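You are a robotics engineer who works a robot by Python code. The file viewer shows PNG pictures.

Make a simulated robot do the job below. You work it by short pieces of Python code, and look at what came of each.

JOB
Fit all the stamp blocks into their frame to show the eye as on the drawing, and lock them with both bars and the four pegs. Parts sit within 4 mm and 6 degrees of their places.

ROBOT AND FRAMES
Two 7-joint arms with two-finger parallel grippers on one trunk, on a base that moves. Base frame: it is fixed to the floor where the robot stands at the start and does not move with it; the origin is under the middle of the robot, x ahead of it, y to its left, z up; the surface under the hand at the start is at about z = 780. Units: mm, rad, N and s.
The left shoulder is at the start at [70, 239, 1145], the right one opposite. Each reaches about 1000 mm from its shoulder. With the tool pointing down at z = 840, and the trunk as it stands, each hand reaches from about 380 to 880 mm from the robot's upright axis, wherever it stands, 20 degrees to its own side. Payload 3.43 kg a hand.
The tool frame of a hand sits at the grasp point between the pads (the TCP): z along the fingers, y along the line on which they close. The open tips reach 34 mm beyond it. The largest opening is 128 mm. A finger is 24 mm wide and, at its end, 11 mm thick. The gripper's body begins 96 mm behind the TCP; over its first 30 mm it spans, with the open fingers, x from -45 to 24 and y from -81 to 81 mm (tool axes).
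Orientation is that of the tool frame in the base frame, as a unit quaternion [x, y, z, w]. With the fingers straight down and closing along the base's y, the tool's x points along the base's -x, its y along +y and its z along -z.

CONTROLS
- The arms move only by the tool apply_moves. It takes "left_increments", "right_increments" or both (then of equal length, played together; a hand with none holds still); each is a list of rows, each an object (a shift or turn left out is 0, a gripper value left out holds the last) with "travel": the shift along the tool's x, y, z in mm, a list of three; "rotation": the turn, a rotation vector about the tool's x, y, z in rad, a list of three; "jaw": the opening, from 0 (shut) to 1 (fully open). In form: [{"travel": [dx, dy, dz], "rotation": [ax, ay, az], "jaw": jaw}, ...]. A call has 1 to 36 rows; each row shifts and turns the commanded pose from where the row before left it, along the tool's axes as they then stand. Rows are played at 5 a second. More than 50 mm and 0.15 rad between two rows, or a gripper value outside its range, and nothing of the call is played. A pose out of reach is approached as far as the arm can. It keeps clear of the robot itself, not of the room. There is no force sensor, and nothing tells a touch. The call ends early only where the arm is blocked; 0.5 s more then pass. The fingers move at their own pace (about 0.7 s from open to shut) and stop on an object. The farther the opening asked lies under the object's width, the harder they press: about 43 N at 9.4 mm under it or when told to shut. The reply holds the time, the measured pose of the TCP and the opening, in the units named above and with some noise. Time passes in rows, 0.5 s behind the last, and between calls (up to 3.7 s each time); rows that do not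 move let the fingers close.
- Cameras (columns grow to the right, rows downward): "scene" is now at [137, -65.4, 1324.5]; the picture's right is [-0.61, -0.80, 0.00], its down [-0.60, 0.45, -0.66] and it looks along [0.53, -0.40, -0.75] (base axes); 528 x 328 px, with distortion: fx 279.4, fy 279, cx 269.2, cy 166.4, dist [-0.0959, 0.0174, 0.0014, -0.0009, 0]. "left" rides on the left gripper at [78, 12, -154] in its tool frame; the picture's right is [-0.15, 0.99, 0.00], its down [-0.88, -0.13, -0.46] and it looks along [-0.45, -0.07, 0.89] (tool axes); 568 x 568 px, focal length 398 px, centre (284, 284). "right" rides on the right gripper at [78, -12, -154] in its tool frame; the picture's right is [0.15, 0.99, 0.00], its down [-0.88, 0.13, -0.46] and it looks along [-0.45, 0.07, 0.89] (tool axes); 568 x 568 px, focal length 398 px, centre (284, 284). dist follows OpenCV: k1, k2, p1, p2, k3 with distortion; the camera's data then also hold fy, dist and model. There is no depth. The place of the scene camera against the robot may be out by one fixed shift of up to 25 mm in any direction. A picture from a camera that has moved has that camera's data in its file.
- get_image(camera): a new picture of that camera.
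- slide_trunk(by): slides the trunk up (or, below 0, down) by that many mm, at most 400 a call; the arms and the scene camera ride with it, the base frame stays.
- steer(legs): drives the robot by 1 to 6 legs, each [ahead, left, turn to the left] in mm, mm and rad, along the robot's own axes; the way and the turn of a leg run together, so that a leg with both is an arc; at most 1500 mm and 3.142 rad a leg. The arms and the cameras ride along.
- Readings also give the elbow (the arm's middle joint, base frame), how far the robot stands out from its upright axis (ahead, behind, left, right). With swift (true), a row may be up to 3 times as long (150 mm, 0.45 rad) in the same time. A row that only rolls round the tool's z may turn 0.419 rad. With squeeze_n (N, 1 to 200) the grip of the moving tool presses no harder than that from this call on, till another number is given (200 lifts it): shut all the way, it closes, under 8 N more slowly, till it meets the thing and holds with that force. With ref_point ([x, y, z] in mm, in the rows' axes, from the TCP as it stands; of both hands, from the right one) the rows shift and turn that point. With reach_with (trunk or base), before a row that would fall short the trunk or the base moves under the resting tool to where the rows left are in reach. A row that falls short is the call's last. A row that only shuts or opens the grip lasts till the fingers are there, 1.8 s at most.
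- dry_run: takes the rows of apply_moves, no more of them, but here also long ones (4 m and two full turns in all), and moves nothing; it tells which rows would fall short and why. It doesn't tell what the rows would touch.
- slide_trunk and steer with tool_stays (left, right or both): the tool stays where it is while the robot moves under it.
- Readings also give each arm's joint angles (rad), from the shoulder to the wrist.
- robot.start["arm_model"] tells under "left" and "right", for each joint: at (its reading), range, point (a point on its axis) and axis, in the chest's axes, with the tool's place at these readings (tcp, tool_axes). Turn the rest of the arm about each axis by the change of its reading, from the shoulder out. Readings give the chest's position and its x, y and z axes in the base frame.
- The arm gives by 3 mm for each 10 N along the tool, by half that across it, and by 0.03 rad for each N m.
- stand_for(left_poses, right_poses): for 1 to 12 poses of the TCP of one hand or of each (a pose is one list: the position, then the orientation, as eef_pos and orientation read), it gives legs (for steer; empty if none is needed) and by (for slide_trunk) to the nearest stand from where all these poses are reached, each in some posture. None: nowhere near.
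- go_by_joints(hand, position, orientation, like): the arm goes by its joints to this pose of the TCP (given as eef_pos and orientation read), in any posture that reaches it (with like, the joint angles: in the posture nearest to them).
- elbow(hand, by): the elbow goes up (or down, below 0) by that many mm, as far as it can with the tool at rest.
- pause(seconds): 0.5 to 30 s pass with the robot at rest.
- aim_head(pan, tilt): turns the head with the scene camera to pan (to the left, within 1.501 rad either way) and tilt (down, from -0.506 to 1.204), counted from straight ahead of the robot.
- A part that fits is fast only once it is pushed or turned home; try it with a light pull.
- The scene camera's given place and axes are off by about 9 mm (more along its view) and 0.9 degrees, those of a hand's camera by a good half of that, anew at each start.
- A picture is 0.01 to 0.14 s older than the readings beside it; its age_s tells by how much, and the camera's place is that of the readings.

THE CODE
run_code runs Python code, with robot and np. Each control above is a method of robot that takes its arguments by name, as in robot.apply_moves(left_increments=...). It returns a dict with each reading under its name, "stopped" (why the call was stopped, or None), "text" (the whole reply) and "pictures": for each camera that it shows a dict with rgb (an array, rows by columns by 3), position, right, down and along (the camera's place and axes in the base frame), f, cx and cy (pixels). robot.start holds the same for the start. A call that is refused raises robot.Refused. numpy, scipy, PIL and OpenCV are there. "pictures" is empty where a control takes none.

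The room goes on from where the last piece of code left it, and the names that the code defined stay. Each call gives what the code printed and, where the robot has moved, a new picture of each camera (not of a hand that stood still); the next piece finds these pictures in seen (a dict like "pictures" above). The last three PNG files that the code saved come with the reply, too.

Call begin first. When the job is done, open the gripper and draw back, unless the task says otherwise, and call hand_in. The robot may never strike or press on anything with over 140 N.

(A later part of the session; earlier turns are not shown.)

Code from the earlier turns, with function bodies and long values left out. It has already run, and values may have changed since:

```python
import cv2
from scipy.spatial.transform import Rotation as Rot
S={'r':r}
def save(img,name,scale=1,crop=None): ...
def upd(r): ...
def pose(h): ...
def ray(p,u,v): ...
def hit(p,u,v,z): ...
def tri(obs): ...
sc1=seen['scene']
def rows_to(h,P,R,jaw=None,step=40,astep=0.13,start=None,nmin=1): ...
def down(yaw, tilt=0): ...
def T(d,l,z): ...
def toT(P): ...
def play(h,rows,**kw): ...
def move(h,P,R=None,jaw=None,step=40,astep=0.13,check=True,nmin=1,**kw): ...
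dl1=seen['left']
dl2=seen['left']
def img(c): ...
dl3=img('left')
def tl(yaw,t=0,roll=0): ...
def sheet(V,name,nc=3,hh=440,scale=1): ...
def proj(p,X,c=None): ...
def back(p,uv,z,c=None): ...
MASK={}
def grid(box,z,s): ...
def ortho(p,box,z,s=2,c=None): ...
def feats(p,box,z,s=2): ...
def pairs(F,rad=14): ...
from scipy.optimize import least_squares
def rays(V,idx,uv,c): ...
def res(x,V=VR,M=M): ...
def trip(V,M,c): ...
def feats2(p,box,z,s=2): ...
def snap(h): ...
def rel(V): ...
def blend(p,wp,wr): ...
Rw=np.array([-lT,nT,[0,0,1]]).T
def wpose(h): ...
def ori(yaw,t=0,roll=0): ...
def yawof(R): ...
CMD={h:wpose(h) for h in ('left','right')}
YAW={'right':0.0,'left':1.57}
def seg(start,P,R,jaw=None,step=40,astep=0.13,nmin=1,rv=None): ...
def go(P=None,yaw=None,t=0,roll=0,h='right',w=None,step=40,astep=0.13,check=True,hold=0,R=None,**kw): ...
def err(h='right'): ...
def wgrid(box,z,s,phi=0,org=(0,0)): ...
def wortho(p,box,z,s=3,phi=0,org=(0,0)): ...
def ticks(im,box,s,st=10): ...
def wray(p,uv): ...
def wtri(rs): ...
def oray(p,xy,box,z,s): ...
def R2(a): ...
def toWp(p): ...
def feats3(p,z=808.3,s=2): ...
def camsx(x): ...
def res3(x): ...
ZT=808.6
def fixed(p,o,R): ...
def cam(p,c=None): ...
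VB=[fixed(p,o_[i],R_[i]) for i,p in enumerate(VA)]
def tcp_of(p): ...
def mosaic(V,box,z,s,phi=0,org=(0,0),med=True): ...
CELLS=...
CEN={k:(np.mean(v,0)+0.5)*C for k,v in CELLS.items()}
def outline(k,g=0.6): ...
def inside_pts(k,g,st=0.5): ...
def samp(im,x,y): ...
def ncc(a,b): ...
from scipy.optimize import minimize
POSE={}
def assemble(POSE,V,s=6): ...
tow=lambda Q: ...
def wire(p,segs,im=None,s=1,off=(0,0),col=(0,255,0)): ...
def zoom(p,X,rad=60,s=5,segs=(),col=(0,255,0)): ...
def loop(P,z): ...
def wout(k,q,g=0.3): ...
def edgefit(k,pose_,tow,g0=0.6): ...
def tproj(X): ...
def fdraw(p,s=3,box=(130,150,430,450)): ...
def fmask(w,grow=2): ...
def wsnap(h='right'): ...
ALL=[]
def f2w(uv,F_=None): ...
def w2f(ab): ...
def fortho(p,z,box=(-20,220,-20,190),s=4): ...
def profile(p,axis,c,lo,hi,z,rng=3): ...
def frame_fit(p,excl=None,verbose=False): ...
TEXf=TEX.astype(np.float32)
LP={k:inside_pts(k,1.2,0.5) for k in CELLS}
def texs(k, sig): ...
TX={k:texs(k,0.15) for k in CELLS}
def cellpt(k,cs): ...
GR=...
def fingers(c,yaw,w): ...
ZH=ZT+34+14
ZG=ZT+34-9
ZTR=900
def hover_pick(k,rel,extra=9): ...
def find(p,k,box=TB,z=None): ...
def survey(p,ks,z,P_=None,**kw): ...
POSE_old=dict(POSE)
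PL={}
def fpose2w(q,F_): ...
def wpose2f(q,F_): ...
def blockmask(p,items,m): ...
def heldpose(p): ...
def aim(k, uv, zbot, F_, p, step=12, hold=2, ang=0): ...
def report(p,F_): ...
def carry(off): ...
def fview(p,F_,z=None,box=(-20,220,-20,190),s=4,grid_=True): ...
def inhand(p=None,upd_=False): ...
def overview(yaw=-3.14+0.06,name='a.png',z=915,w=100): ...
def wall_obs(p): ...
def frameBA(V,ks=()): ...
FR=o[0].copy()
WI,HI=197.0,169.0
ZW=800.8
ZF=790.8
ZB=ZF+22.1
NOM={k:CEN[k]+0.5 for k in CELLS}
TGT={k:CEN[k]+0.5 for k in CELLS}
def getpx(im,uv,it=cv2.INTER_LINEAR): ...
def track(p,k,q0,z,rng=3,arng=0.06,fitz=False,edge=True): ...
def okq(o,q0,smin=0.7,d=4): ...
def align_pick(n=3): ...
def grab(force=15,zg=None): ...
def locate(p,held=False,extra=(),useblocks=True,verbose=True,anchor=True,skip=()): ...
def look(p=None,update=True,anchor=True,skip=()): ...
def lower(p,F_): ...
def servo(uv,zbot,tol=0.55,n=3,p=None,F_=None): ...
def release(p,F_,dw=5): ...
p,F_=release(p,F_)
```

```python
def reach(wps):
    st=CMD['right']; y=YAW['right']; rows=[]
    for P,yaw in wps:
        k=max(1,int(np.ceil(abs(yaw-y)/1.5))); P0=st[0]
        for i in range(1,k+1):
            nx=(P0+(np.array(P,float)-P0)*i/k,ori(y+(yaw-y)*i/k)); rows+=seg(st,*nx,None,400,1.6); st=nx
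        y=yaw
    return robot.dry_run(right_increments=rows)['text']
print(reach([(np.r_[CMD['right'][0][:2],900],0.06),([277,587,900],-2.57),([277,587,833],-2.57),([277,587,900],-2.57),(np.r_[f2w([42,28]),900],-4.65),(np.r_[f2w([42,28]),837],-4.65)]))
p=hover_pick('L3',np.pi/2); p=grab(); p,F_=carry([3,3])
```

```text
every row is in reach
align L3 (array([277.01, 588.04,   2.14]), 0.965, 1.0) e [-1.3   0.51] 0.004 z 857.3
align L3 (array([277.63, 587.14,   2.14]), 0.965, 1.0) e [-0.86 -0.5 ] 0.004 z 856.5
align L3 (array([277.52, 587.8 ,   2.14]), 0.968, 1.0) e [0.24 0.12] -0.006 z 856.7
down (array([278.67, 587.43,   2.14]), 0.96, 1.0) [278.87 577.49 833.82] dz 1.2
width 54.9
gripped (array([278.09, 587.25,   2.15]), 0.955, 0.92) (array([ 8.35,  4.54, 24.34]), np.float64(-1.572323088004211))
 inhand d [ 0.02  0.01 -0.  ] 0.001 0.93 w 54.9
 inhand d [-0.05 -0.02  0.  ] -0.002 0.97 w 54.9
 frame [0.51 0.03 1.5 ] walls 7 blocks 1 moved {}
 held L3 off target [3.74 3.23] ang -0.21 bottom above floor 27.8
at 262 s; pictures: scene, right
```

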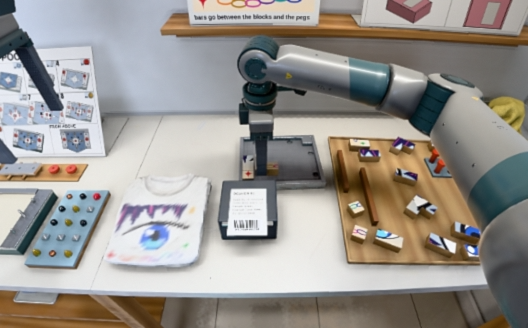

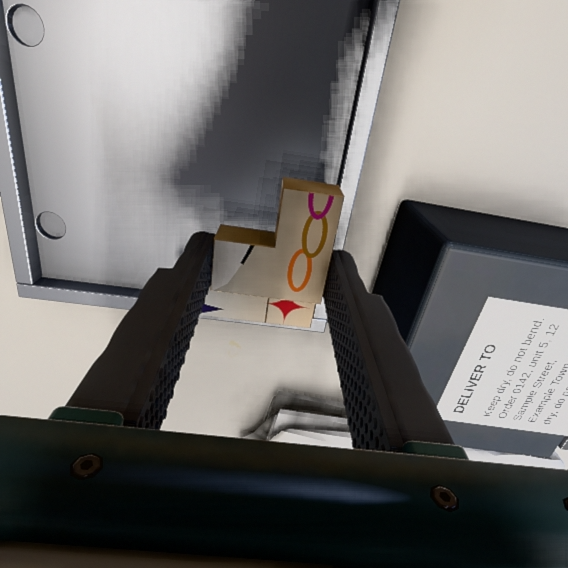

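```python
bx,e=wtri([wray(p,(452,243)),wray(ALL[9],(139,117))]); print(bx,e)
assert bx[2]<890
p,F_=lower(p,F_)
p,F_=servo(TGT['L3'],ZF+1.8,p=p,F_=F_)
p,F_=release(p,F_)
save(fview(p,F_),'a.png')
```

```text
[-164.82  590.91  851.46] [2.12 2.12]
 held L3 off target [3.74 3.23] ang -0.21 bottom above floor 27.8
 inhand d [-0.03 -0.03  0.  ] -0.001 0.97 w 54.9
 frame [-0.63 -0.93  0.03] walls 6 blocks 2 moved {}
 held L3 off target [4.23 3.78] ang 0.31 bottom above floor 14.1
 inhand d [-0.12 -0.03  0.  ] -0.001 0.97 w 54.9
 frame [0.13 0.25 0.26] walls 6 blocks 2 moved {}
 held L3 off target [2.07 2.73] ang -0.28 bottom above floor 2.1
 inhand d [-0.09 -0.03  0.  ] -0.001 0.97 w 54.9
 frame [-0.17  0.28  0.39] walls 6 blocks 2 moved {}
 held L3 off target [ 0.46 -0.25] ang 0.27 bottom above floor 1.6
 inhand d [-0.11 -0.03  0.  ] -0.0 0.97 w 54.9
 frame [-0.41  0.78  0.36] walls 6 blocks 2 moved {'D6': (-0.2, 0.8, 0.9)}
 held L3 off target [ 0.71 -0.29] ang 0.33 bottom above floor 0.8
 opened 60.0
 frame [-0.77  0.45  0.39] walls 6 blocks 3 moved {'L3': (-0.6, 0.0, -0.1)}
 placed: {'S1': (-0.8, 1.4, 0.6), 'D6': (-0.8, 0.8, 0.0), 'L3': (0.2, -0.2, 0.2)}
at 268 s; pictures: scene, right, a.png
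```

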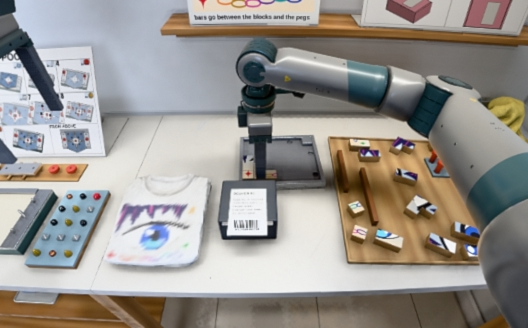

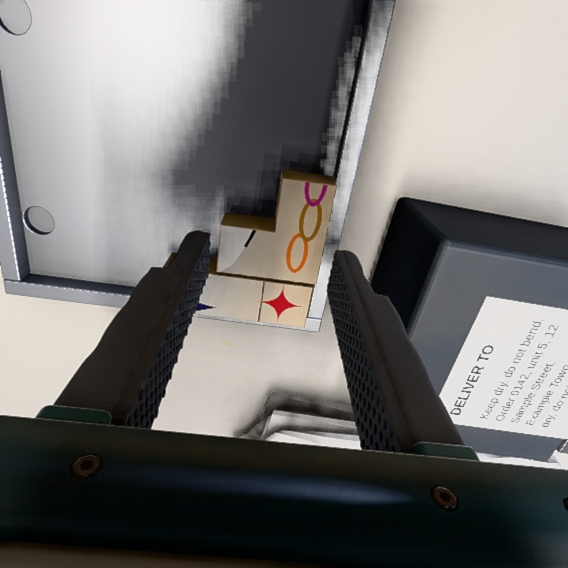

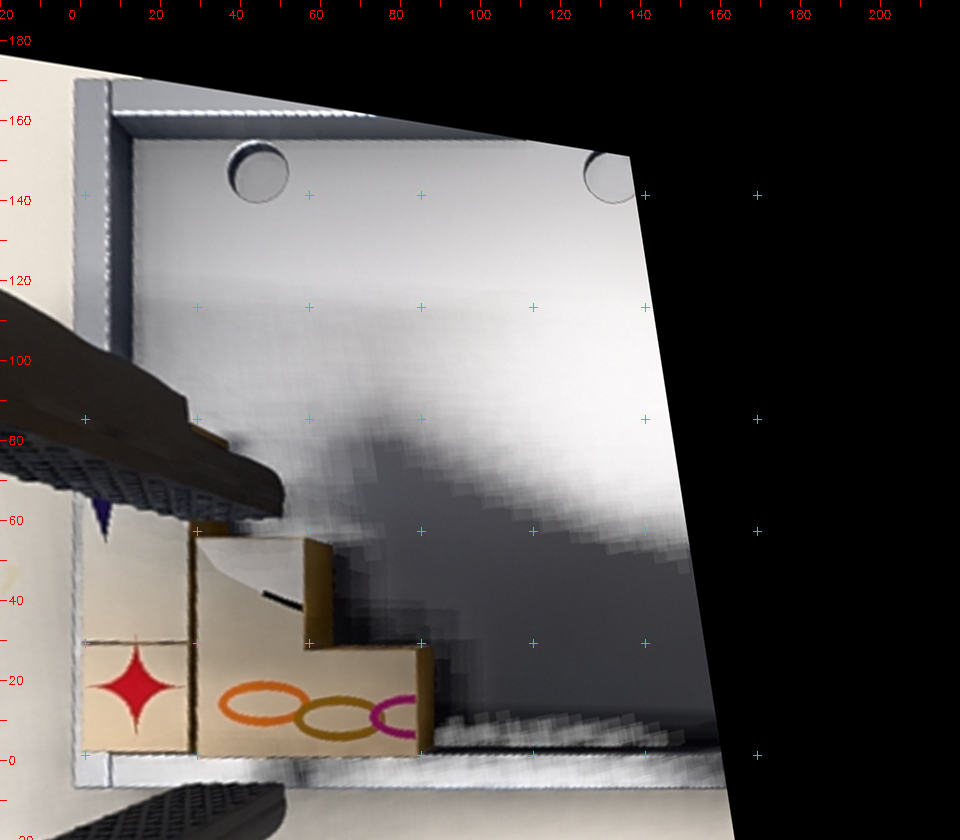

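```python
go(np.r_[CMD['right'][0][:2],ZTR]); go([0,620,ZTR],-3.0)
r=upd(robot.aim_head(pan=-0.45,tilt=0.25)); sc2=img('scene')
r=upd(robot.aim_head(pan=-0.45,tilt=0.8))
a=cv2.resize(sc1['rgb'][185:235,100:300],None,fx=7,fy=7,interpolation=cv2.INTER_CUBIC); b=cv2.resize(sc2['rgb'][185:235,150:350],None,fx=7,fy=7,interpolation=cv2.INTER_CUBIC)
save(np.vstack([a,b]),'a.png'); print(sc1['position'],sc2['position'])
```

```text
[ 171.9  -59.1 1395.7] [ 237.6   76.4 1399.7]
at 275 s; pictures: scene, right, a.png
```

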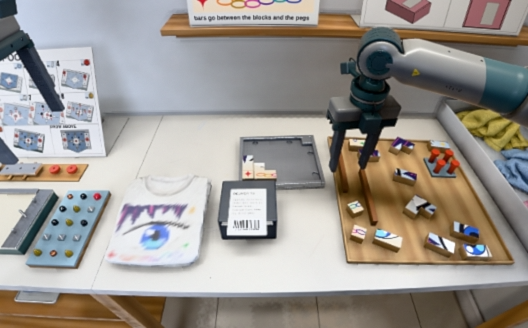

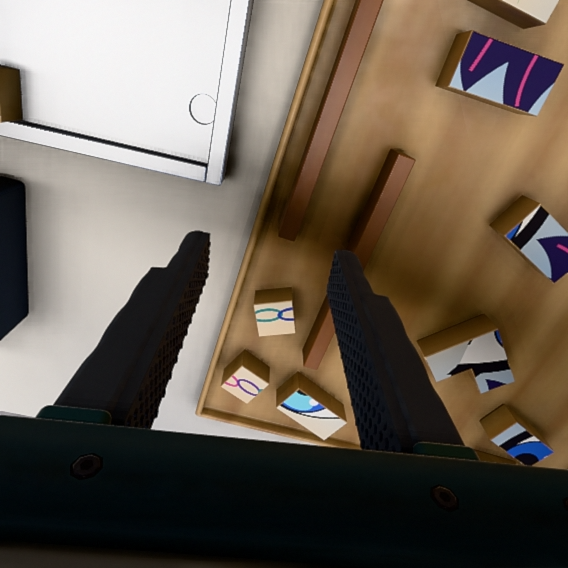

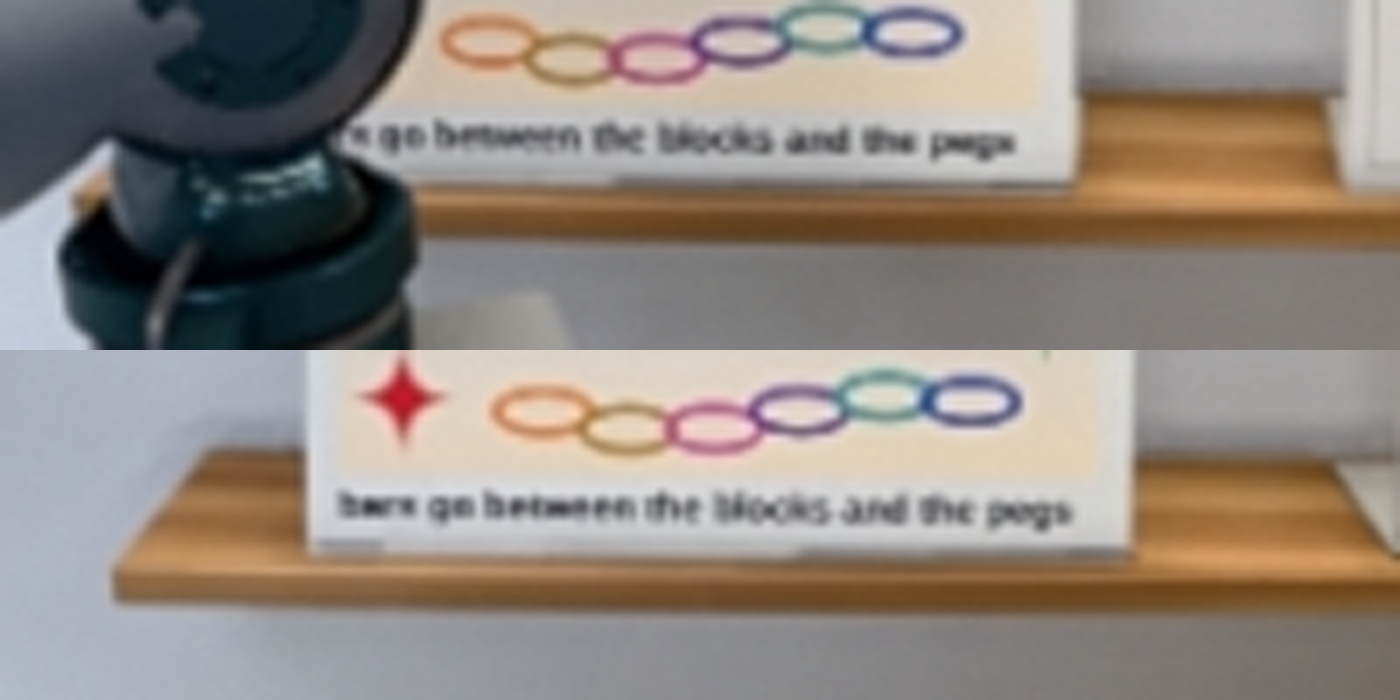

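```python
def t2(u1,v1,u2,v2): 
    X,e=tri([(sc1,100+u1/7,185+v1/7),(sc2,150+u2/7,185+(v2-350)/7)]); return Rw.T@X,e
print('card corner',t2(1077,187,1133,556)); print('ring',t2(912,33,971,401)); print('shelf top corner',t2(74,198,114,568))
o,d=ray(sc2,150+114/7,185+(603-350)/7); 
for nm,(u,v) in {'top':(114,568),'bot':(114,603)}.items():
    o,d=ray(sc2,150+u/7,185+(v-350)/7); o=Rw.T@o; d=Rw.T@d
    print(nm,[o+d*(D-o[1])/d[1] for D in (840,860,880)])
# left-hand views
for nm,obs in {'card':[(dl3,107,124),(dl1,200,305),(dl2,80,14),(sc2,150+1133/7,185+206/7)],'shelf top':[(dl3,528,45),(sc2,150+114/7,185+218/7)]}.items():
    X,e=tri(obs); print(nm,Rw.T@X,e)
```

```text
card corner (array([ -56.12,  839.58, 1103.54]), [np.float64(1.37974707500164), np.float64(1.3797470750017586)])
ring (array([-115.73,  851.52, 1159.26]), [np.float64(0.9929809372870205), np.float64(0.9929809372877327)])
shelf top corner (array([-426.51,  828.54, 1102.66]), [np.float64(0.43145996973721096), np.float64(0.4314599697370284)])
top [array([-431.13,  840.  , 1096.91]), array([-439.03,  860.  , 1087.71]), array([-446.93,  880.  , 1078.51])]
bot [array([-432.59,  840.  , 1082.75]), array([-440.54,  860.  , 1073.12]), array([-448.49,  880.  , 1063.48])]
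card [ -56.18  888.34 1085.41] [np.float64(0.6084206288746734), np.float64(7.592458276696487), np.float64(3.651863805017899), np.float64(9.55223336923498)]
shelf top [-425.96  819.66 1103.07] [np.float64(3.6708583640888346), np.float64(3.6708583640889483)]
at 275 s; pictures: none, as the robot has not moved
```

```python
go([0,580,980],0.0)
SH=[]
for P,t in [([0,640,1040],1.15),([0,660,1200],0.95),([0,660,1300],0.5)]:
    try: go(P,0.0,t,w=128,hold=2); SH.append(wsnap()); print(cam(SH[-1])[0])
    except RuntimeError as e: print(e)
sheet(SH,'a.png',3)
```

```text
DRY: right hand would fall short: row 6, 7, 8, 9 (row 6: joint 4 at its end (1 is at the shoulder); short by 8.0 mm and 0.122 rad; the last pose is in reach with the trunk moved by -200.0 mm; with reach_with the robot looks for a place from which the rows are in reach)
unreachable
[   7.23  492.25 1222.9 ]
[   9.71  517.37 1392.63]
at 284 s; pictures: scene, right, a.png
```

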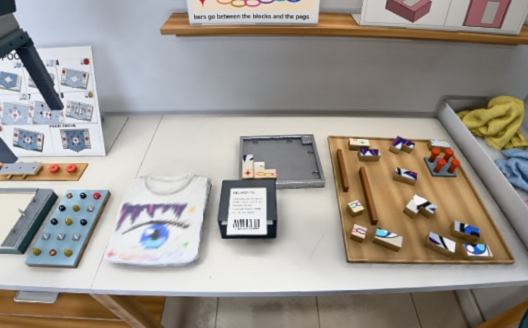

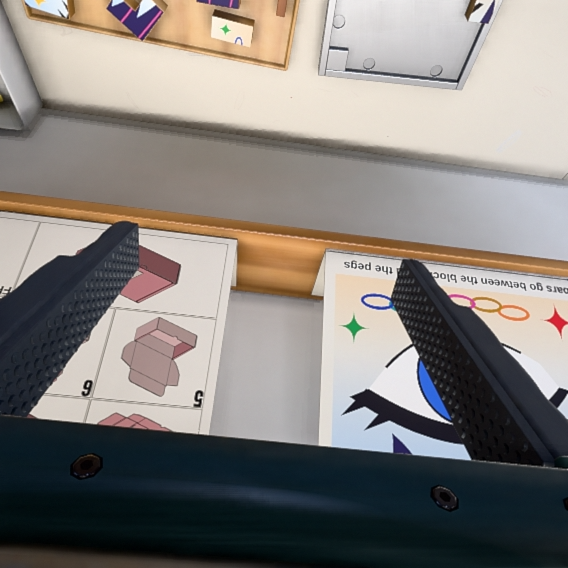

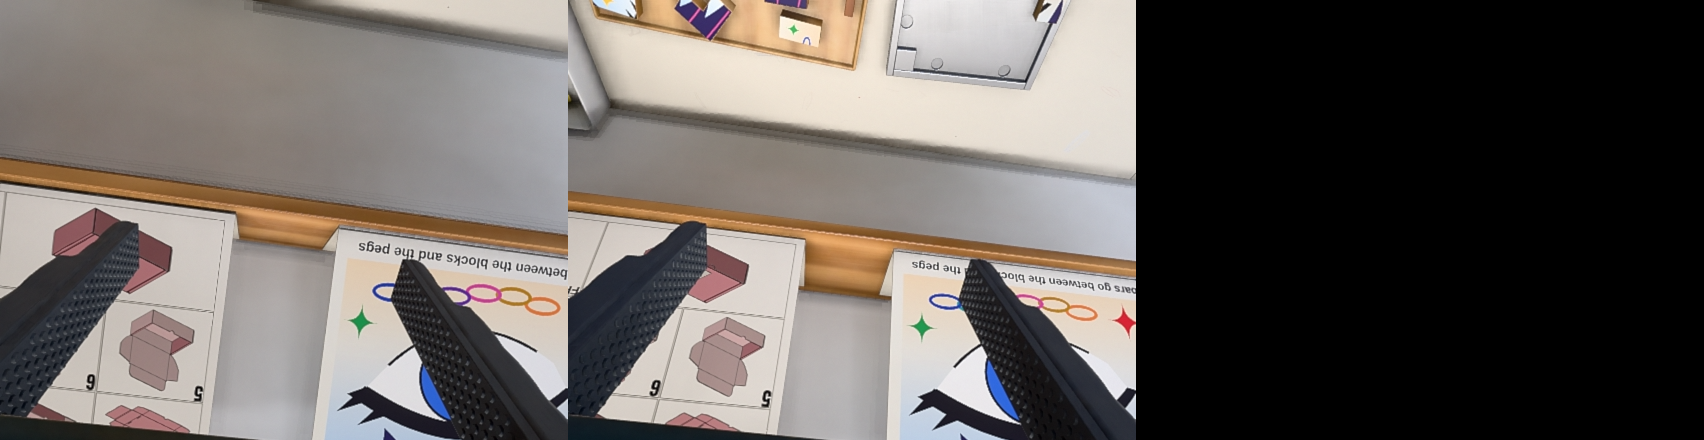

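```python
print('card corner',wtri([wray(SH[0],(338.5,227.5)),wray(SH[1],(326,250.5))]))
def edgeprof(p,b,a=0):
    zs=np.arange(1040,1130,0.5); X=np.c_[np.full(len(zs),a),np.full(len(zs),b),zs]; return zs,getpx(p['rgb'],proj(p,X).astype(np.float32)).astype(float)
for a in (-20,200,-200):
  for b in (820,840,860,880):
    out=[]
    for p in SH:
        zs,v=edgeprof(p,b,a); out.append(zs[np.argmax((v[:,0]-v[:,2])>30)])
    print(a,b,out)
go([0,620,980],0.0,0); go([-120,700,900],0.06,w=30,hold=2)
sc3=img('scene'); save(sc3,'a.png',5,(200,0,400,170)); print(wpose('right')[0],Rw.T@sc3['position'],Rw.T@np.array(S['r']['right_elbow']))
```

```text
card corner (array([ -67.54,  856.91, 1104.07]), array([0.62, 0.62]))
-20 820 [np.float64(1094.0), np.float64(1108.5)]
-20 840 [np.float64(1086.0), np.float64(1090.0)]
-20 860 [np.float64(1078.5), np.float64(1071.0)]
-20 880 [np.float64(1070.5), np.float64(1052.0)]
200 820 [np.float64(1095.5), np.float64(1112.0)]
200 840 [np.float64(1088.0), np.float64(1093.0)]
200 860 [np.float64(1080.0), np.float64(1074.0)]
200 880 [np.float64(1072.0), np.float64(1055.5)]
-200 820 [np.float64(1093.5), np.float64(1107.0)]
-200 840 [np.float64(1086.0), np.float64(1088.0)]
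-200 860 [np.float64(1078.0), np.float64(1069.5)]
-200 880 [np.float64(1070.0), np.float64(1050.5)]
[-119.47  701.39  901.8 ] [-171.95  158.73 1326.2 ] [ 190.59  562.18 1189.9 ]
at 290 s; pictures: scene, right, a.png
```

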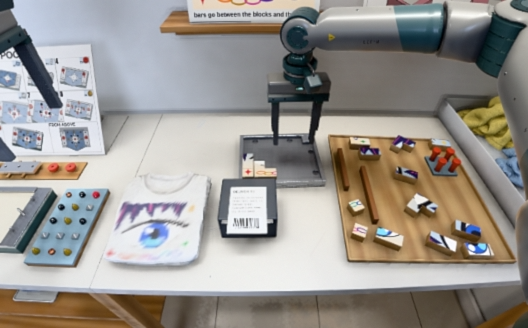

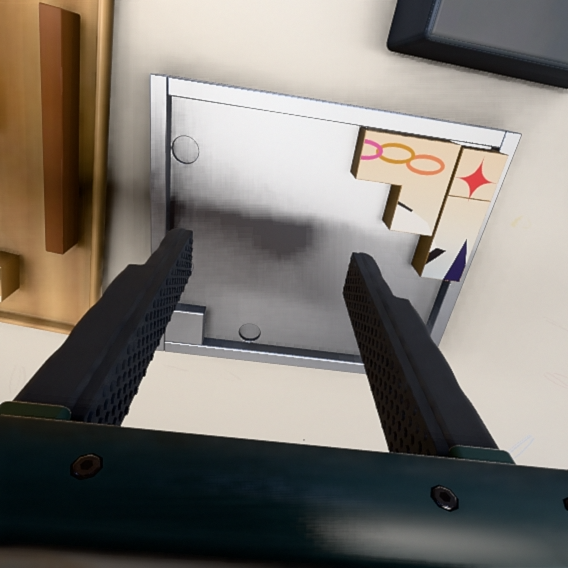

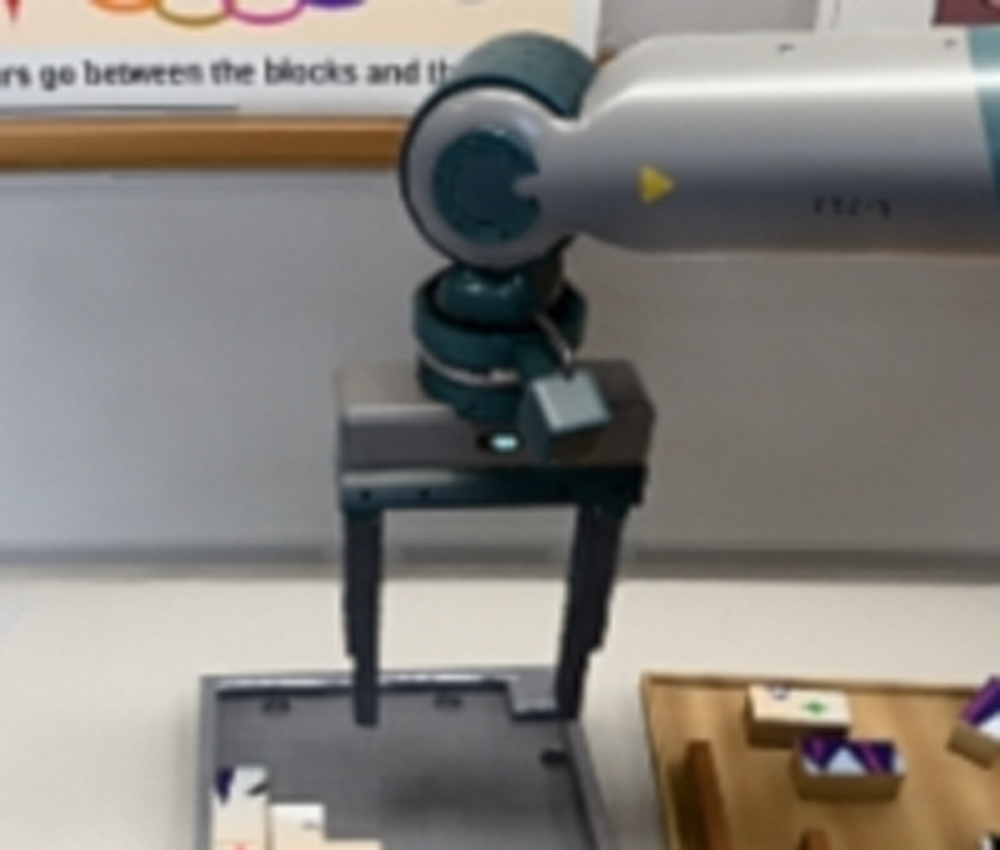

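```python
KP=[((0,0,-236),52),((0,0,-181),42),((80,-7,-148),32),((55,-7,-190),15)]+[((x,y,z),4) for x in (-45,24) for y in (-81,81) for z in (-96,-150)]
def shelfgap(P,R):
    g=1e9
    for t,rad in KP:
        X=P+R.apply(t); g=min(g,np.hypot(max(847-X[1],0),max(1083-X[2],0))-rad, 940-X[1]-rad)
    return g
_go=go
def go(P=None,yaw=None,t=0,roll=0,h='right',R=None,**kw):
    p0_,R0_=CMD[h]; P1=p0_ if P is None else np.array(P,float)
    for s_ in np.linspace(0,1,25):
        if yaw is None and R is None: Rs=R0_
        elif yaw is not None and abs(yaw-YAW[h])>2.5: Rs=ori(YAW[h]+(yaw-YAW[h])*s_)
        else:
            R1=R if R is not None else ori(yaw,t,roll); Rs=R0_*Rot.from_rotvec(s_*(R0_.inv()*R1).as_rotvec())
        g=shelfgap(p0_+(P1-p0_)*s_,Rs)
        if g<8: raise RuntimeError(f'too near the shelf {g:.1f} at {s_:.2f}')
    return _go(P,yaw,t,roll,h,R=R,**kw)
def jaw(w,tol=1.0):
    for i in range(5):
        go(w=w,hold=2,check=False)
        if abs(S['r']['right_gripper_width']-w)<tol: return
    raise RuntimeError('jaw %.1f'%S['r']['right_gripper_width'])
ZTR=885
GOFF={'D4':np.array([0,3.0])}
def hover_pick(k,rel,extra=9):
    cs,ax,w=GR[k]; gp=cellpt(k,cs)+GOFF.get(k,0); q=POSE[k]
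    yaw=q[2]+rel
    while yaw>0.5: yaw-=2*np.pi
    while yaw<-5.3: yaw+=2*np.pi
    c=R2(q[2])@gp+q[:2]
    if CMD['right'][0][2]<ZTR-1: go(np.r_[CMD['right'][0][:2],ZTR])
    if CMD['right'][0][0]<0: go([0,np.clip(c[1],650,700),ZTR],yaw if c[1]>700 else (yaw+YAW['right'])/2,w=w+extra)
    go(np.r_[c,ZTR],yaw,w=w+extra); jaw(w+extra)
    go(np.r_[c,ZH],hold=2)
    S['pick']=(k,rel,gp)
    return align_pick()
def carry(off):
    k,rel,gp=S['pick']; t,a=S['inhand']; yaw=FR[2]-a
    c=[y for y in (yaw,yaw-2*np.pi,yaw+2*np.pi) if -5.1<y<0.75]; yaw=min(c,key=lambda y:abs(y-YAW['right']))
    S['off']=np.array(off,float)
    P=np.r_[f2w(TGT[k]+off),ZB+5+22.1]-ori(yaw).apply(t)
    go([0,680,ZTR],yaw)
    go(np.r_[P[:2],ZTR],yaw); go(P,step=20,hold=2)
    p=inhand(); F_,obs=locate(p,True); report(p,F_); return p,F_
def fview(p,F_,z=None,box=(-20,220,-20,190),s=4,grid_=True):
    z=ZB if z is None else z
    im=wortho(p,box,z,s,F_[2],F_[:2])[0]
    if grid_:
        for k in CELLS:
            for c in outline(k,0)+NOM[k]: cv2.drawMarker(im,(int(round((c[0]-box[0])*s)),int(round((box[3]-c[1])*s))),(0,255,0),cv2.MARKER_CROSS,9,1)
    return ticks(im,box,s)
print(err())
p=hover_pick('D4',-np.pi); p=grab(); p,F_=carry([3,3])
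```

```text
(array([0.53, 1.39, 1.8 ]), array([-1.44, -2.43, -0.21]))
align D4 (array([190.3 , 458.42,   1.05]), 0.984, 1.0) e [ 0.23 -1.71] 0.0 z 856.2
align D4 (array([190.48, 458.02,   1.05]), 0.983, 1.0) e [-1.43  0.36] -0.0 z 855.4
align D4 (array([190.05, 458.01,   1.05]), 0.984, 1.0) e [ 0.66 -0.08] 0.001 z 857.0
down (array([190.54, 457.86,   1.05]), 0.985, 1.0) [175.37 466.7  832.08] dz -0.5
width 26.7
gripped (array([190.78, 458.49,   1.06]), 0.987, 0.89) (array([-17.03,   0.01,  22.88]), np.float64(-3.1383024879366674))
 inhand d [ 0.06  0.05 -0.  ] 0.003 0.99 w 26.7
 inhand d [-0.05 -0.17 -0.  ] 6.272 0.9 w 26.7
 frame [ 0.94 -0.28  0.15] walls 20 blocks 1 moved {}
 held D4 off target [4.48 4.07] ang -0.04 bottom above floor 28.8
at 310 s; pictures: scene, right
```

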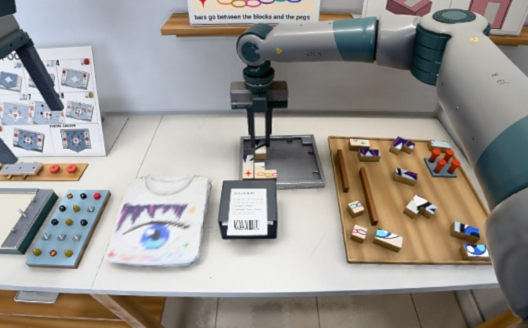

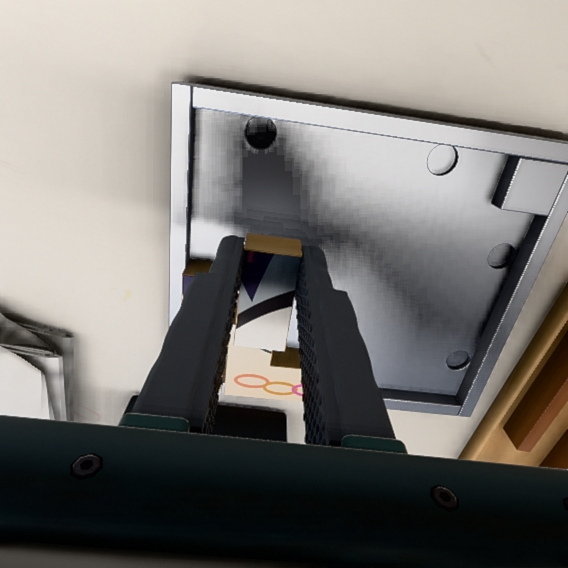

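```python
p,F_=lower(p,F_)
p,F_=servo(TGT['D4']+[0.4,0],ZF+1.8,p=p,F_=F_)
p,F_=release(p,F_)
p,F_=overview(0.06,z=900)
```

```text
held D4 off target [4.48 4.07] ang -0.04 bottom above floor 28.8
 inhand d [-0.06 -0.23 -0.  ] 6.271 0.89 w 26.7
 frame [ 0.4  -1.12 -0.05] walls 20 blocks 1 moved {}
 held D4 off target [3.13 3.32] ang -0.1 bottom above floor 26.5
 inhand d [-0.01 -0.2  -0.  ] 6.269 0.89 w 26.7
 frame [-0.36 -0.25  0.18] walls 18 blocks 1 moved {}
 held D4 off target [2.64 2.3 ] ang -0.1 bottom above floor 13.2
 inhand d [-0.23 -0.34 -0.  ] 6.268 0.91 w 26.7
 frame [ 0.39 -0.78  0.11] walls 15 blocks 1 moved {}
 held D4 off target [2.51 3.5 ] ang -0.09 bottom above floor 1.6
 inhand d [ 0.04 -0.15 -0.  ] 6.271 0.92 w 26.7
 frame [ 0.01 -0.03  1.19] walls 16 blocks 1 moved {'L3': (-0.1, -0.5, -0.2)}
 held D4 off target [ 0.83 -0.26] ang 0.46 bottom above floor 1.6
 inhand d [ 0.04 -0.13 -0.  ] 6.272 0.92 w 26.7
 frame [ 0.02 -0.05  0.74] walls 16 blocks 1 moved {'L3': (-0.1, -0.5, -0.3)}
 held D4 off target [ 0.62 -0.19] ang 0.41 bottom above floor 1.2
 opened 32.7
 frame [-0.21  0.3  -1.03] walls 18 blocks 2 moved {}
 placed: {'S1': (-0.8, 1.4, 0.6), 'D6': (-0.8, 0.8, 0.0), 'L3': (0.2, -0.2, 0.2), 'D4': (1.0, -0.5, 0.0)}
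 frame [-0.21 -0.51  0.51] walls 19 blocks 4 moved {}
 placed: {'S1': (-0.8, 1.4, 0.6), 'D6': (-0.8, 0.8, 0.0), 'L3': (0.2, -0.2, 0.2), 'D4': (1.0, -0.5, 0.0)}
at 324 s; pictures: scene, right, a.png
```

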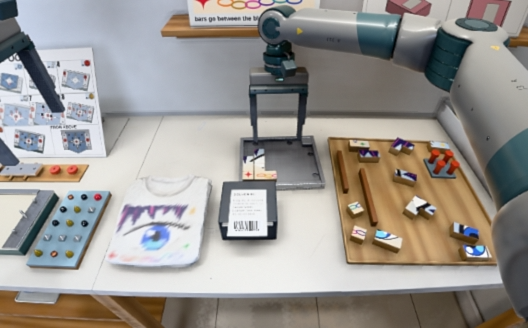

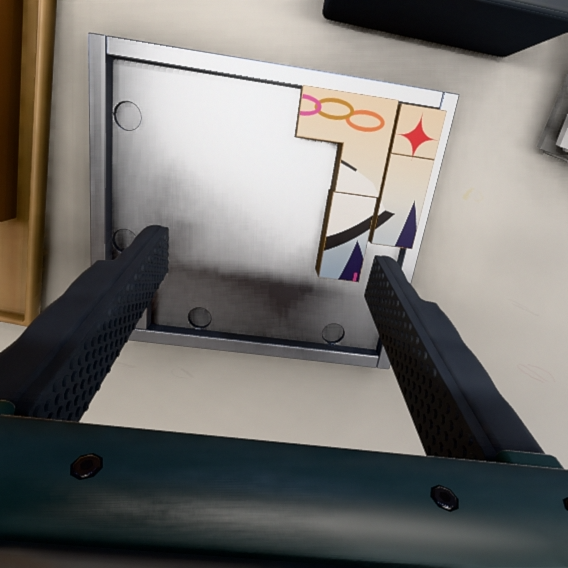

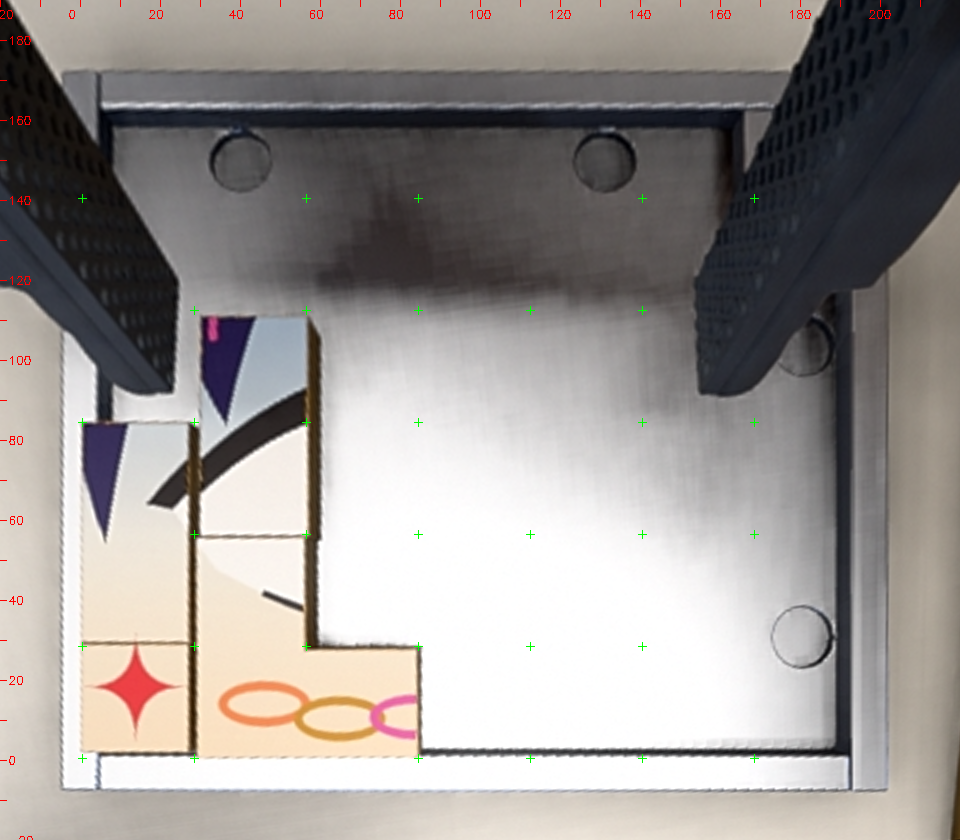

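```python
p=hover_pick('L1',0); p=grab(); p,F_=carry([-0.5,3.5])
```

```text
align L1 (array([207.7 , 778.08,  -0.68]), 0.979, 1.0) e [-0.68  0.39] 0.005 z 856.5
down (array([208.28, 778.43,  -0.68]), 0.977, 0.99) [218.03 781.93 834.21] dz 1.6
width 54.9
gripped (array([208.56, 777.05,  -0.69]), 0.976, 0.92) (array([ 9.92,  4.5 , 25.46]), np.float64(0.0023373421897954216))
 inhand d [ 0.06  0.03 -0.  ] 0.0 0.97 w 54.9
 inhand d [ 0.1  -0.02  0.  ] -0.0 0.94 w 54.9
 frame [-0.08  0.14  1.5 ] walls 3 blocks 4 moved {}
 held L1 off target [-0.62  3.37] ang -0.17 bottom above floor 28.4
at 340 s; pictures: scene, right
```

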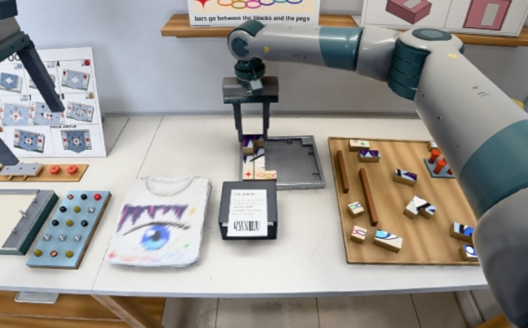

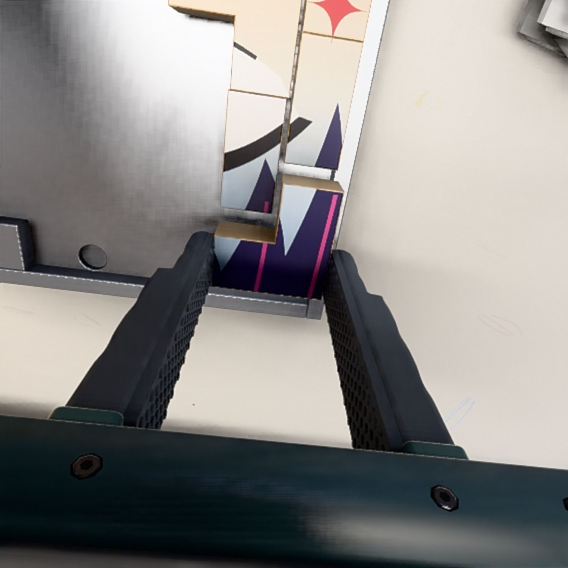

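```python
aim('L1',TGT['L1']+[-0.3,3.5],ZF+15,F_,p,step=5)
p,F_=servo(TGT['L1']+[0.5,3.5],ZF+14,tol=0.5)
assert heldpose(p)[1]-22.1<ZF+17
aim('L1',TGT['L1']+[0.5,3.5],ZF+7,F_,p,step=3); p=inhand(); F_,obs=locate(p,True); report(p,F_)
assert heldpose(p)[1]-22.1<ZF+9
aim('L1',TGT['L1']+[0.3,3.5],ZF+2.5,F_,p,step=3)
p,F_=servo(TGT['L1']+[0,0.2],ZF+1.8)
p,F_=release(p,F_)
save(fview(p,F_),'a.png')
```

```text
inhand d [ 0.09 -0.02 -0.  ] -0.0 0.94 w 54.9
 frame [0.   0.09 1.31] walls 6 blocks 4 moved {}
 held L1 off target [0.76 2.77] ang -0.1 bottom above floor 14.5
 inhand d [ 0.1 -0.   0. ] 0.0 0.94 w 54.9
 frame [-0.17 -1.03  0.57] walls 6 blocks 3 moved {}
 held L1 off target [0.59 3.87] ang -0.1 bottom above floor 14.0
 inhand d [ 0.08 -0.02  0.  ] -0.0 0.94 w 54.9
 frame [-1.06  0.33  0.06] walls 5 blocks 3 moved {}
 held L1 off target [1.12 3.22] ang 0.4 bottom above floor 7.2
 inhand d [ 0.1 -0.   0. ] -0.001 0.94 w 54.9
 frame [ 0.19 -0.4   0.29] walls 5 blocks 3 moved {}
 held L1 off target [-0.62  3.65] ang -0.15 bottom above floor 2.1
 inhand d [0.13 0.   0.  ] -0.001 0.94 w 54.9
 frame [-0.57 -0.3   0.31] walls 5 blocks 3 moved {}
 held L1 off target [-0.18  1.04] ang -0.11 bottom above floor 3.1
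 inhand d [ 0.01 -0.01  0.  ] -0.002 0.94 w 54.9
 frame [0.22 0.09 0.2 ] walls 5 blocks 4 moved {}
 held L1 off target [-0.35  0.09] ang -0.12 bottom above floor 0.7
 inhand d [ 0.01 -0.01  0.  ] -0.002 0.94 w 54.9
 frame [0.12 0.1  0.12] walls 5 blocks 4 moved {}
 held L1 off target [0.19 0.12] ang -0.11 bottom above floor 0.7
 opened 59.7
 frame [ 0.18 -0.44  0.78] walls 6 blocks 5 moved {}
 placed: {'S1': (-0.8, 1.4, 0.6), 'D6': (-0.8, 0.8, 0.0), 'L3': (0.2, -0.2, 0.2), 'D4': (1.0, -0.5, 0.0), 'L1': (0.1, 0.4, -0.4)}
at 348 s; pictures: scene, right, a.png
```

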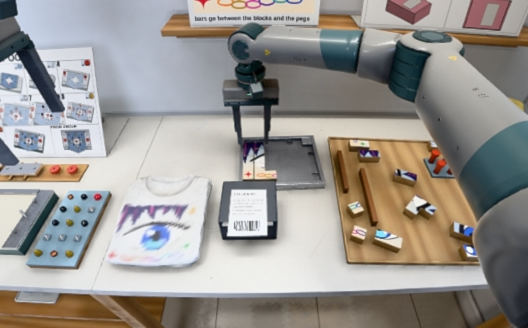

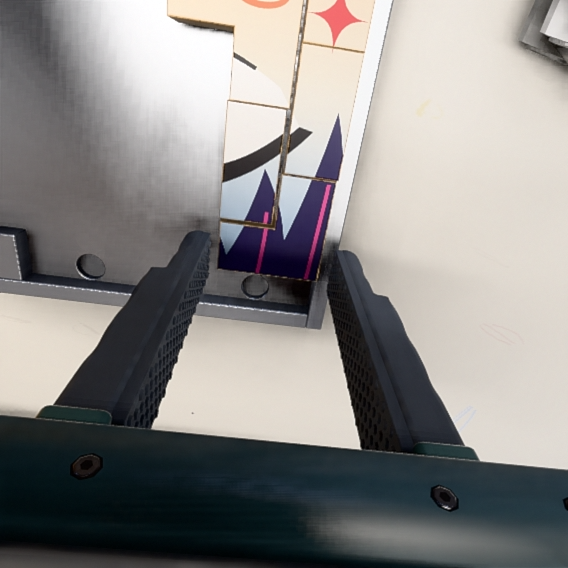

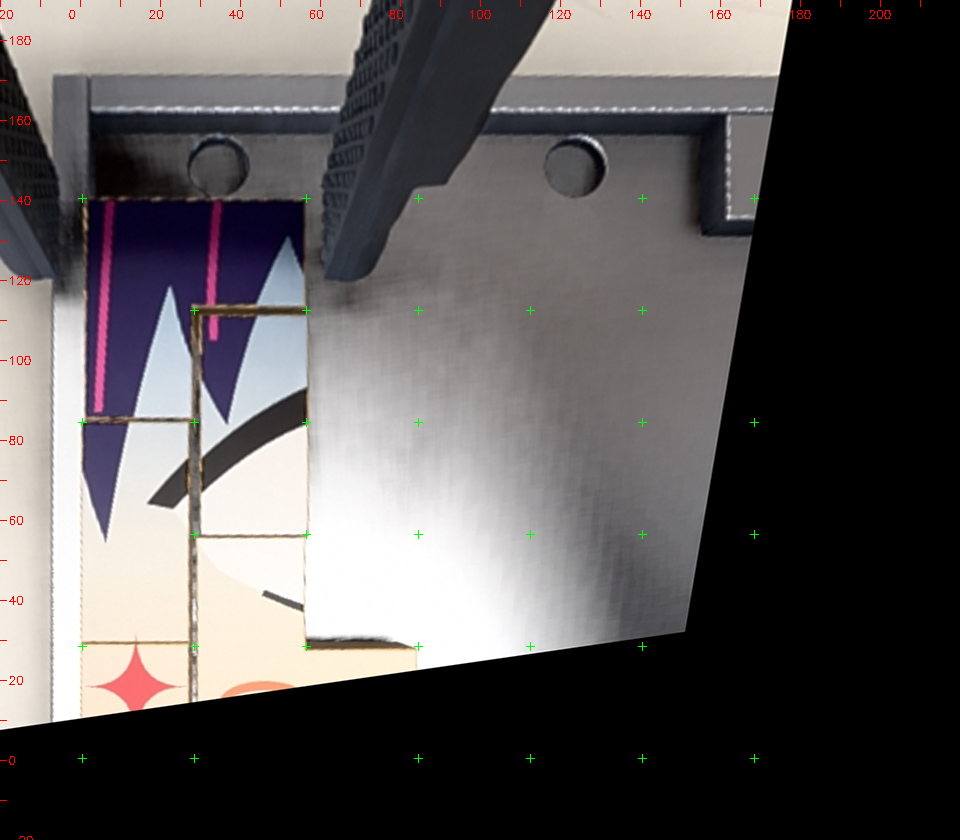

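```python
GOFF['D7']=np.array([0,8.0])
p=hover_pick('D7',-np.pi,extra=8); p=grab(); p,F_=carry([18,3])
p,F_=lower(p,F_)
p,F_=servo(TGT['D7']+[18,0.2],ZF+1.8,p=p,F_=F_)
p,F_=release(p,F_)
save(fview(p,F_),'a.png')
```

```text
align D7 (array([264.2 , 437.86,   1.5 ]), 0.979, 1.0) e [1.1 0.3] 0.006 z 855.7
align D7 (array([264.29, 436.97,   1.5 ]), 0.984, 1.0) e [-0.42  0.01] -0.003 z 857.0
down (array([263.21, 438.01,   1.5 ]), 0.98, 1.0) [256.81 438.74 833.23] dz 0.6
width 26.5
gripped (array([265.67, 437.98,   1.52]), 0.986, 0.85) (array([-6.84,  0.17, 24.6 ]), np.float64(-3.1318354802915582))
 inhand d [ 0.03 -0.02  0.  ] -0.003 0.98 w 26.5
 inhand d [-0.03 -0.06 -0.  ] 0.003 0.91 w 26.5
 frame [-0.46  0.49  0.63] walls 12 blocks 4 moved {}
 held D7 off target [19.02  1.29] ang 0.07 bottom above floor 28.6
 held D7 off target [19.02  1.29] ang 0.07 bottom above floor 28.6
 inhand d [-0.05 -0.03 -0.  ] 0.005 0.91 w 26.5
 frame [0.14 0.51 1.73] walls 14 blocks 4 moved {}
 held D7 off target [17.55  3.85] ang 0.01 bottom above floor 26.1
 inhand d [ 0.01 -0.07 -0.  ] 0.001 0.9 w 26.5
 frame [0.04 0.04 1.12] walls 13 blocks 4 moved {}
 held D7 off target [18.29  4.13] ang 0.0 bottom above floor 13.5
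 inhand d [-0.02 -0.07 -0.  ] 0.004 0.92 w 26.5
 frame [ 0.05 -0.81  1.6 ] walls 10 blocks 4 moved {}
 held D7 off target [18.25  2.57] ang -0.0 bottom above floor 2.4
 inhand d [ 0.03 -0.08  0.  ] -0.001 0.92 w 26.5
 frame [-0.34 -0.67  1.23] walls 10 blocks 4 moved {}
 held D7 off target [18.08 -0.16] ang 0.05 bottom above floor 1.0
 inhand d [ 0.03 -0.08  0.  ] -0.002 0.92 w 26.5
 frame [-0.77 -0.42  1.58] walls 10 blocks 4 moved {}
 held D7 off target [18.17  0.11] ang -0.03 bottom above floor 1.0
 opened 32.7
 frame [ 0.11 -0.41  1.35] walls 13 blocks 5 moved {'D7': (0.1, -0.6, 0.0)}
 placed: {'S1': (-0.8, 1.4, 0.6), 'D6': (-0.8, 0.8, 0.0), 'L3': (0.2, -0.2, 0.2), 'D4': (1.0, -0.5, 0.0), 'L1': (0.1, 0.4, -0.4), 'D7': (18.2, -0.5, -0.0)}
at 372 s; pictures: scene, right, a.png
```

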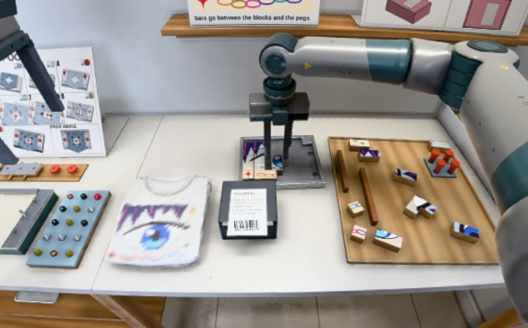

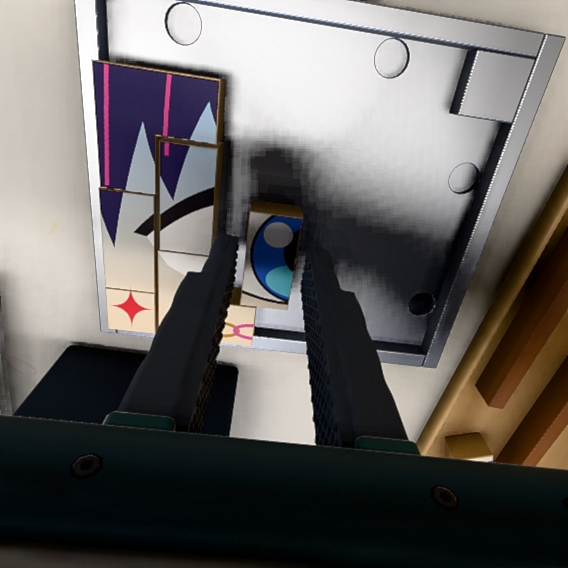

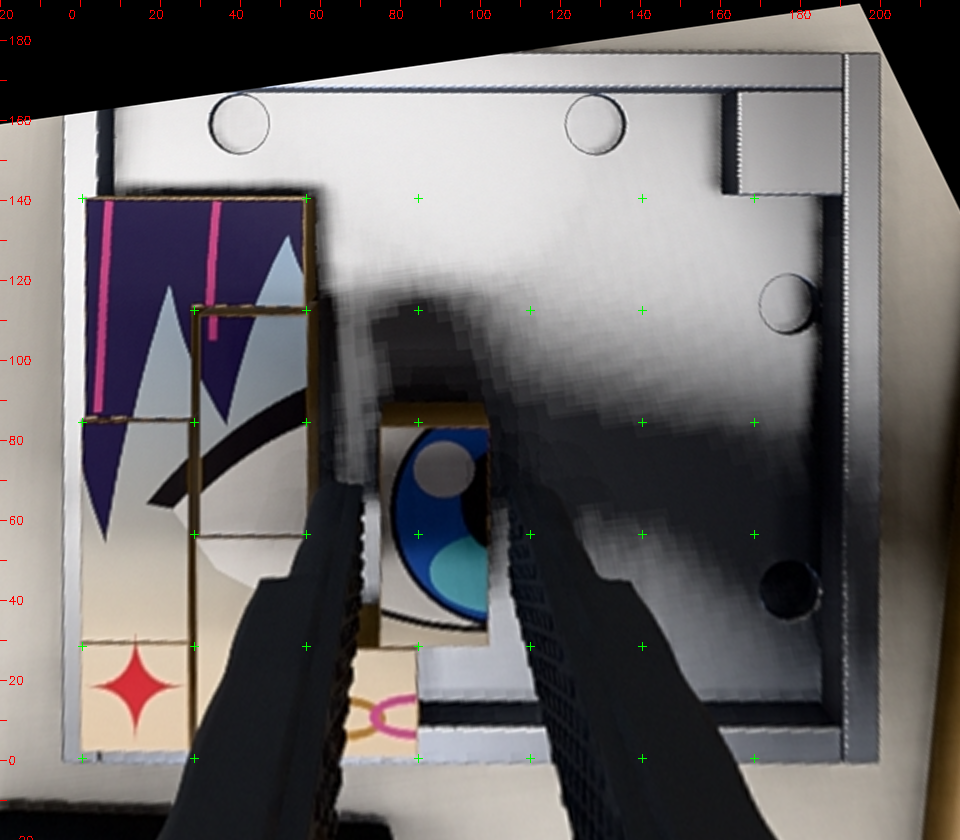

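```python
HW=13.55
def tipf(p,F_):
    P,R=tcp_of(p); X=P+R.apply([0,0,29]); return (X[:2]-F_[:2])@R2(F_[2]),P[2]-34,(yawof(R)-F_[2]+np.pi)%(2*np.pi)-np.pi
def fmove(duv,dz=0,dyaw=0,step=4,hold=2):
    go(CMD['right'][0]+np.r_[R2(FR[2])@np.array(duv,float),dz],YAW['right']+dyaw,step=step,hold=hold)
def push_ready(k,axis,cells,w,lat=0,sgn=-1,depth=9.5):
    # face = outer face of the given cells; push in direction sgn along axis
    q=PL[k]; e=np.eye(2)[axis]; face=cellpt(k,cells)-sgn*e*HW+np.eye(2)[1-axis]*lat
    rel={(0,-1):-np.pi/2,(1,-1):0,(0,1):-1.5*np.pi,(1,1):-np.pi}[(axis,sgn)]
    c=q[:2]+R2(q[2])@face-sgn*e*(12+4); S['push']=(k,axis,face,sgn,rel)
    if CMD['right'][0][2]<ZB+34+10: go(np.r_[CMD['right'][0][:2],ZB+34+12])
    go(np.r_[f2w(c),ZB+34+11],FR[2]+rel,w=w,step=20); jaw(w)
    for it in range(3):
        p,F_=look(skip=(k,)); t,z,a=tipf(p,F_); q=PL[k]; c=q[:2]+R2(q[2])@face-sgn*e*(12+4); ea=(rel-a+np.pi)%(2*np.pi)-np.pi
        print(' tip err',c-t,round(ea,3),'z above tops',round(z-ZB,1))
        if np.abs(c-t).max()<1.2 and abs(ea)<0.01: break
        assert np.abs(c-t).max()<6
        fmove(c-t,0,ea)
    fmove([0,0],ZB-depth-z,0,step=6); p,F_=look(skip=(k,)); t,z,a=tipf(p,F_); print(' down: tip',t,'z',round(z-ZB,1))
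    if z-ZB>-depth+3: raise RuntimeError('finger rests on something')
    return p,F_
def push(p,F_,goal=0.0,tol=0.5,retract=True):
    k,axis,face,sgn,rel=S['push']; e=np.eye(2)[axis]
    for it in range(7):
        t,z,a=tipf(p,F_); q=PL[k]; fpos=(q[:2]+R2(q[2])@face)[axis]; gap=sgn*(fpos-t[axis])-12; rem=sgn*(NOM[k][axis]+goal-q[axis]); ea=(rel-a+np.pi)%(2*np.pi)-np.pi
        print(' push',k,'gap',round(gap,1),'rem',round(rem,1),'lat',round((q[:2]-NOM[k])[1-axis],1),'ang',round(np.degrees(q[2]),1),'tool',round(np.degrees(-ea),1))
        if rem<tol: break
        if abs(q[2])>0.1: raise RuntimeError('block turned')
        d=min(10,rem-2.5) if rem>4.5 else (rem-0.8 if rem>2 else rem-0.15)
        fmove(sgn*e*(d+(max(gap,0) if gap>1 else 0)),0,ea if abs(ea)>0.012 else 0,step=2.5)
        q0=q.copy(); PL[k]=q+np.r_[sgn*e*d,0]
        p=wsnap(); F_,obs=locate(p,skip=(k,))
        if k not in obs or obs[k][1]<0.7: raise RuntimeError('lost')
        for kk,v in obs.items():
            if kk==k or (v[1]>0.8 and v[2]>0.6 and np.abs((v[0]-PL[kk])*[1,1,30]).max()>0.45): PL[kk]=v[0]
        if d>2 and sgn*(PL[k][axis]-q0[axis])<d-2.5: raise RuntimeError('block does not follow')
    if retract:
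        fmove(-sgn*e*2.5,0,hold=0); fmove([0,0],24,step=10,hold=1); p,F_=look(skip=(k,))
    return p,F_
p,F_=push_ready('D7',0,CELLS['D7'],22)
save(fview(p,F_),'a.png')
```

```text
frame [ 0.03 -0.07  0.44] walls 14 blocks 6 moved {}
 placed: {'S1': (-0.8, 1.4, 0.6), 'D6': (-0.8, 0.8, 0.0), 'L3': (0.2, -0.2, 0.2), 'D4': (1.0, -0.5, 0.0), 'L1': (0.1, 0.4, -0.4), 'D7': (18.3, -0.5, 0.2)}
 tip err [-0.91  0.31] 0.005 z above tops 12.5
 frame [-0.98  0.94  1.05] walls 12 blocks 5 moved {}
 placed: {'S1': (-0.8, 1.4, 0.6), 'D6': (-0.8, 0.8, 0.0), 'L3': (0.2, -0.2, 0.2), 'D4': (1.0, -0.5, 0.0), 'L1': (0.1, 0.4, -0.4), 'D7': (18.2, -0.6, -0.1)}
 down: tip [118.12  55.55] z -9.2
at 377 s; pictures: scene, right, a.png
```

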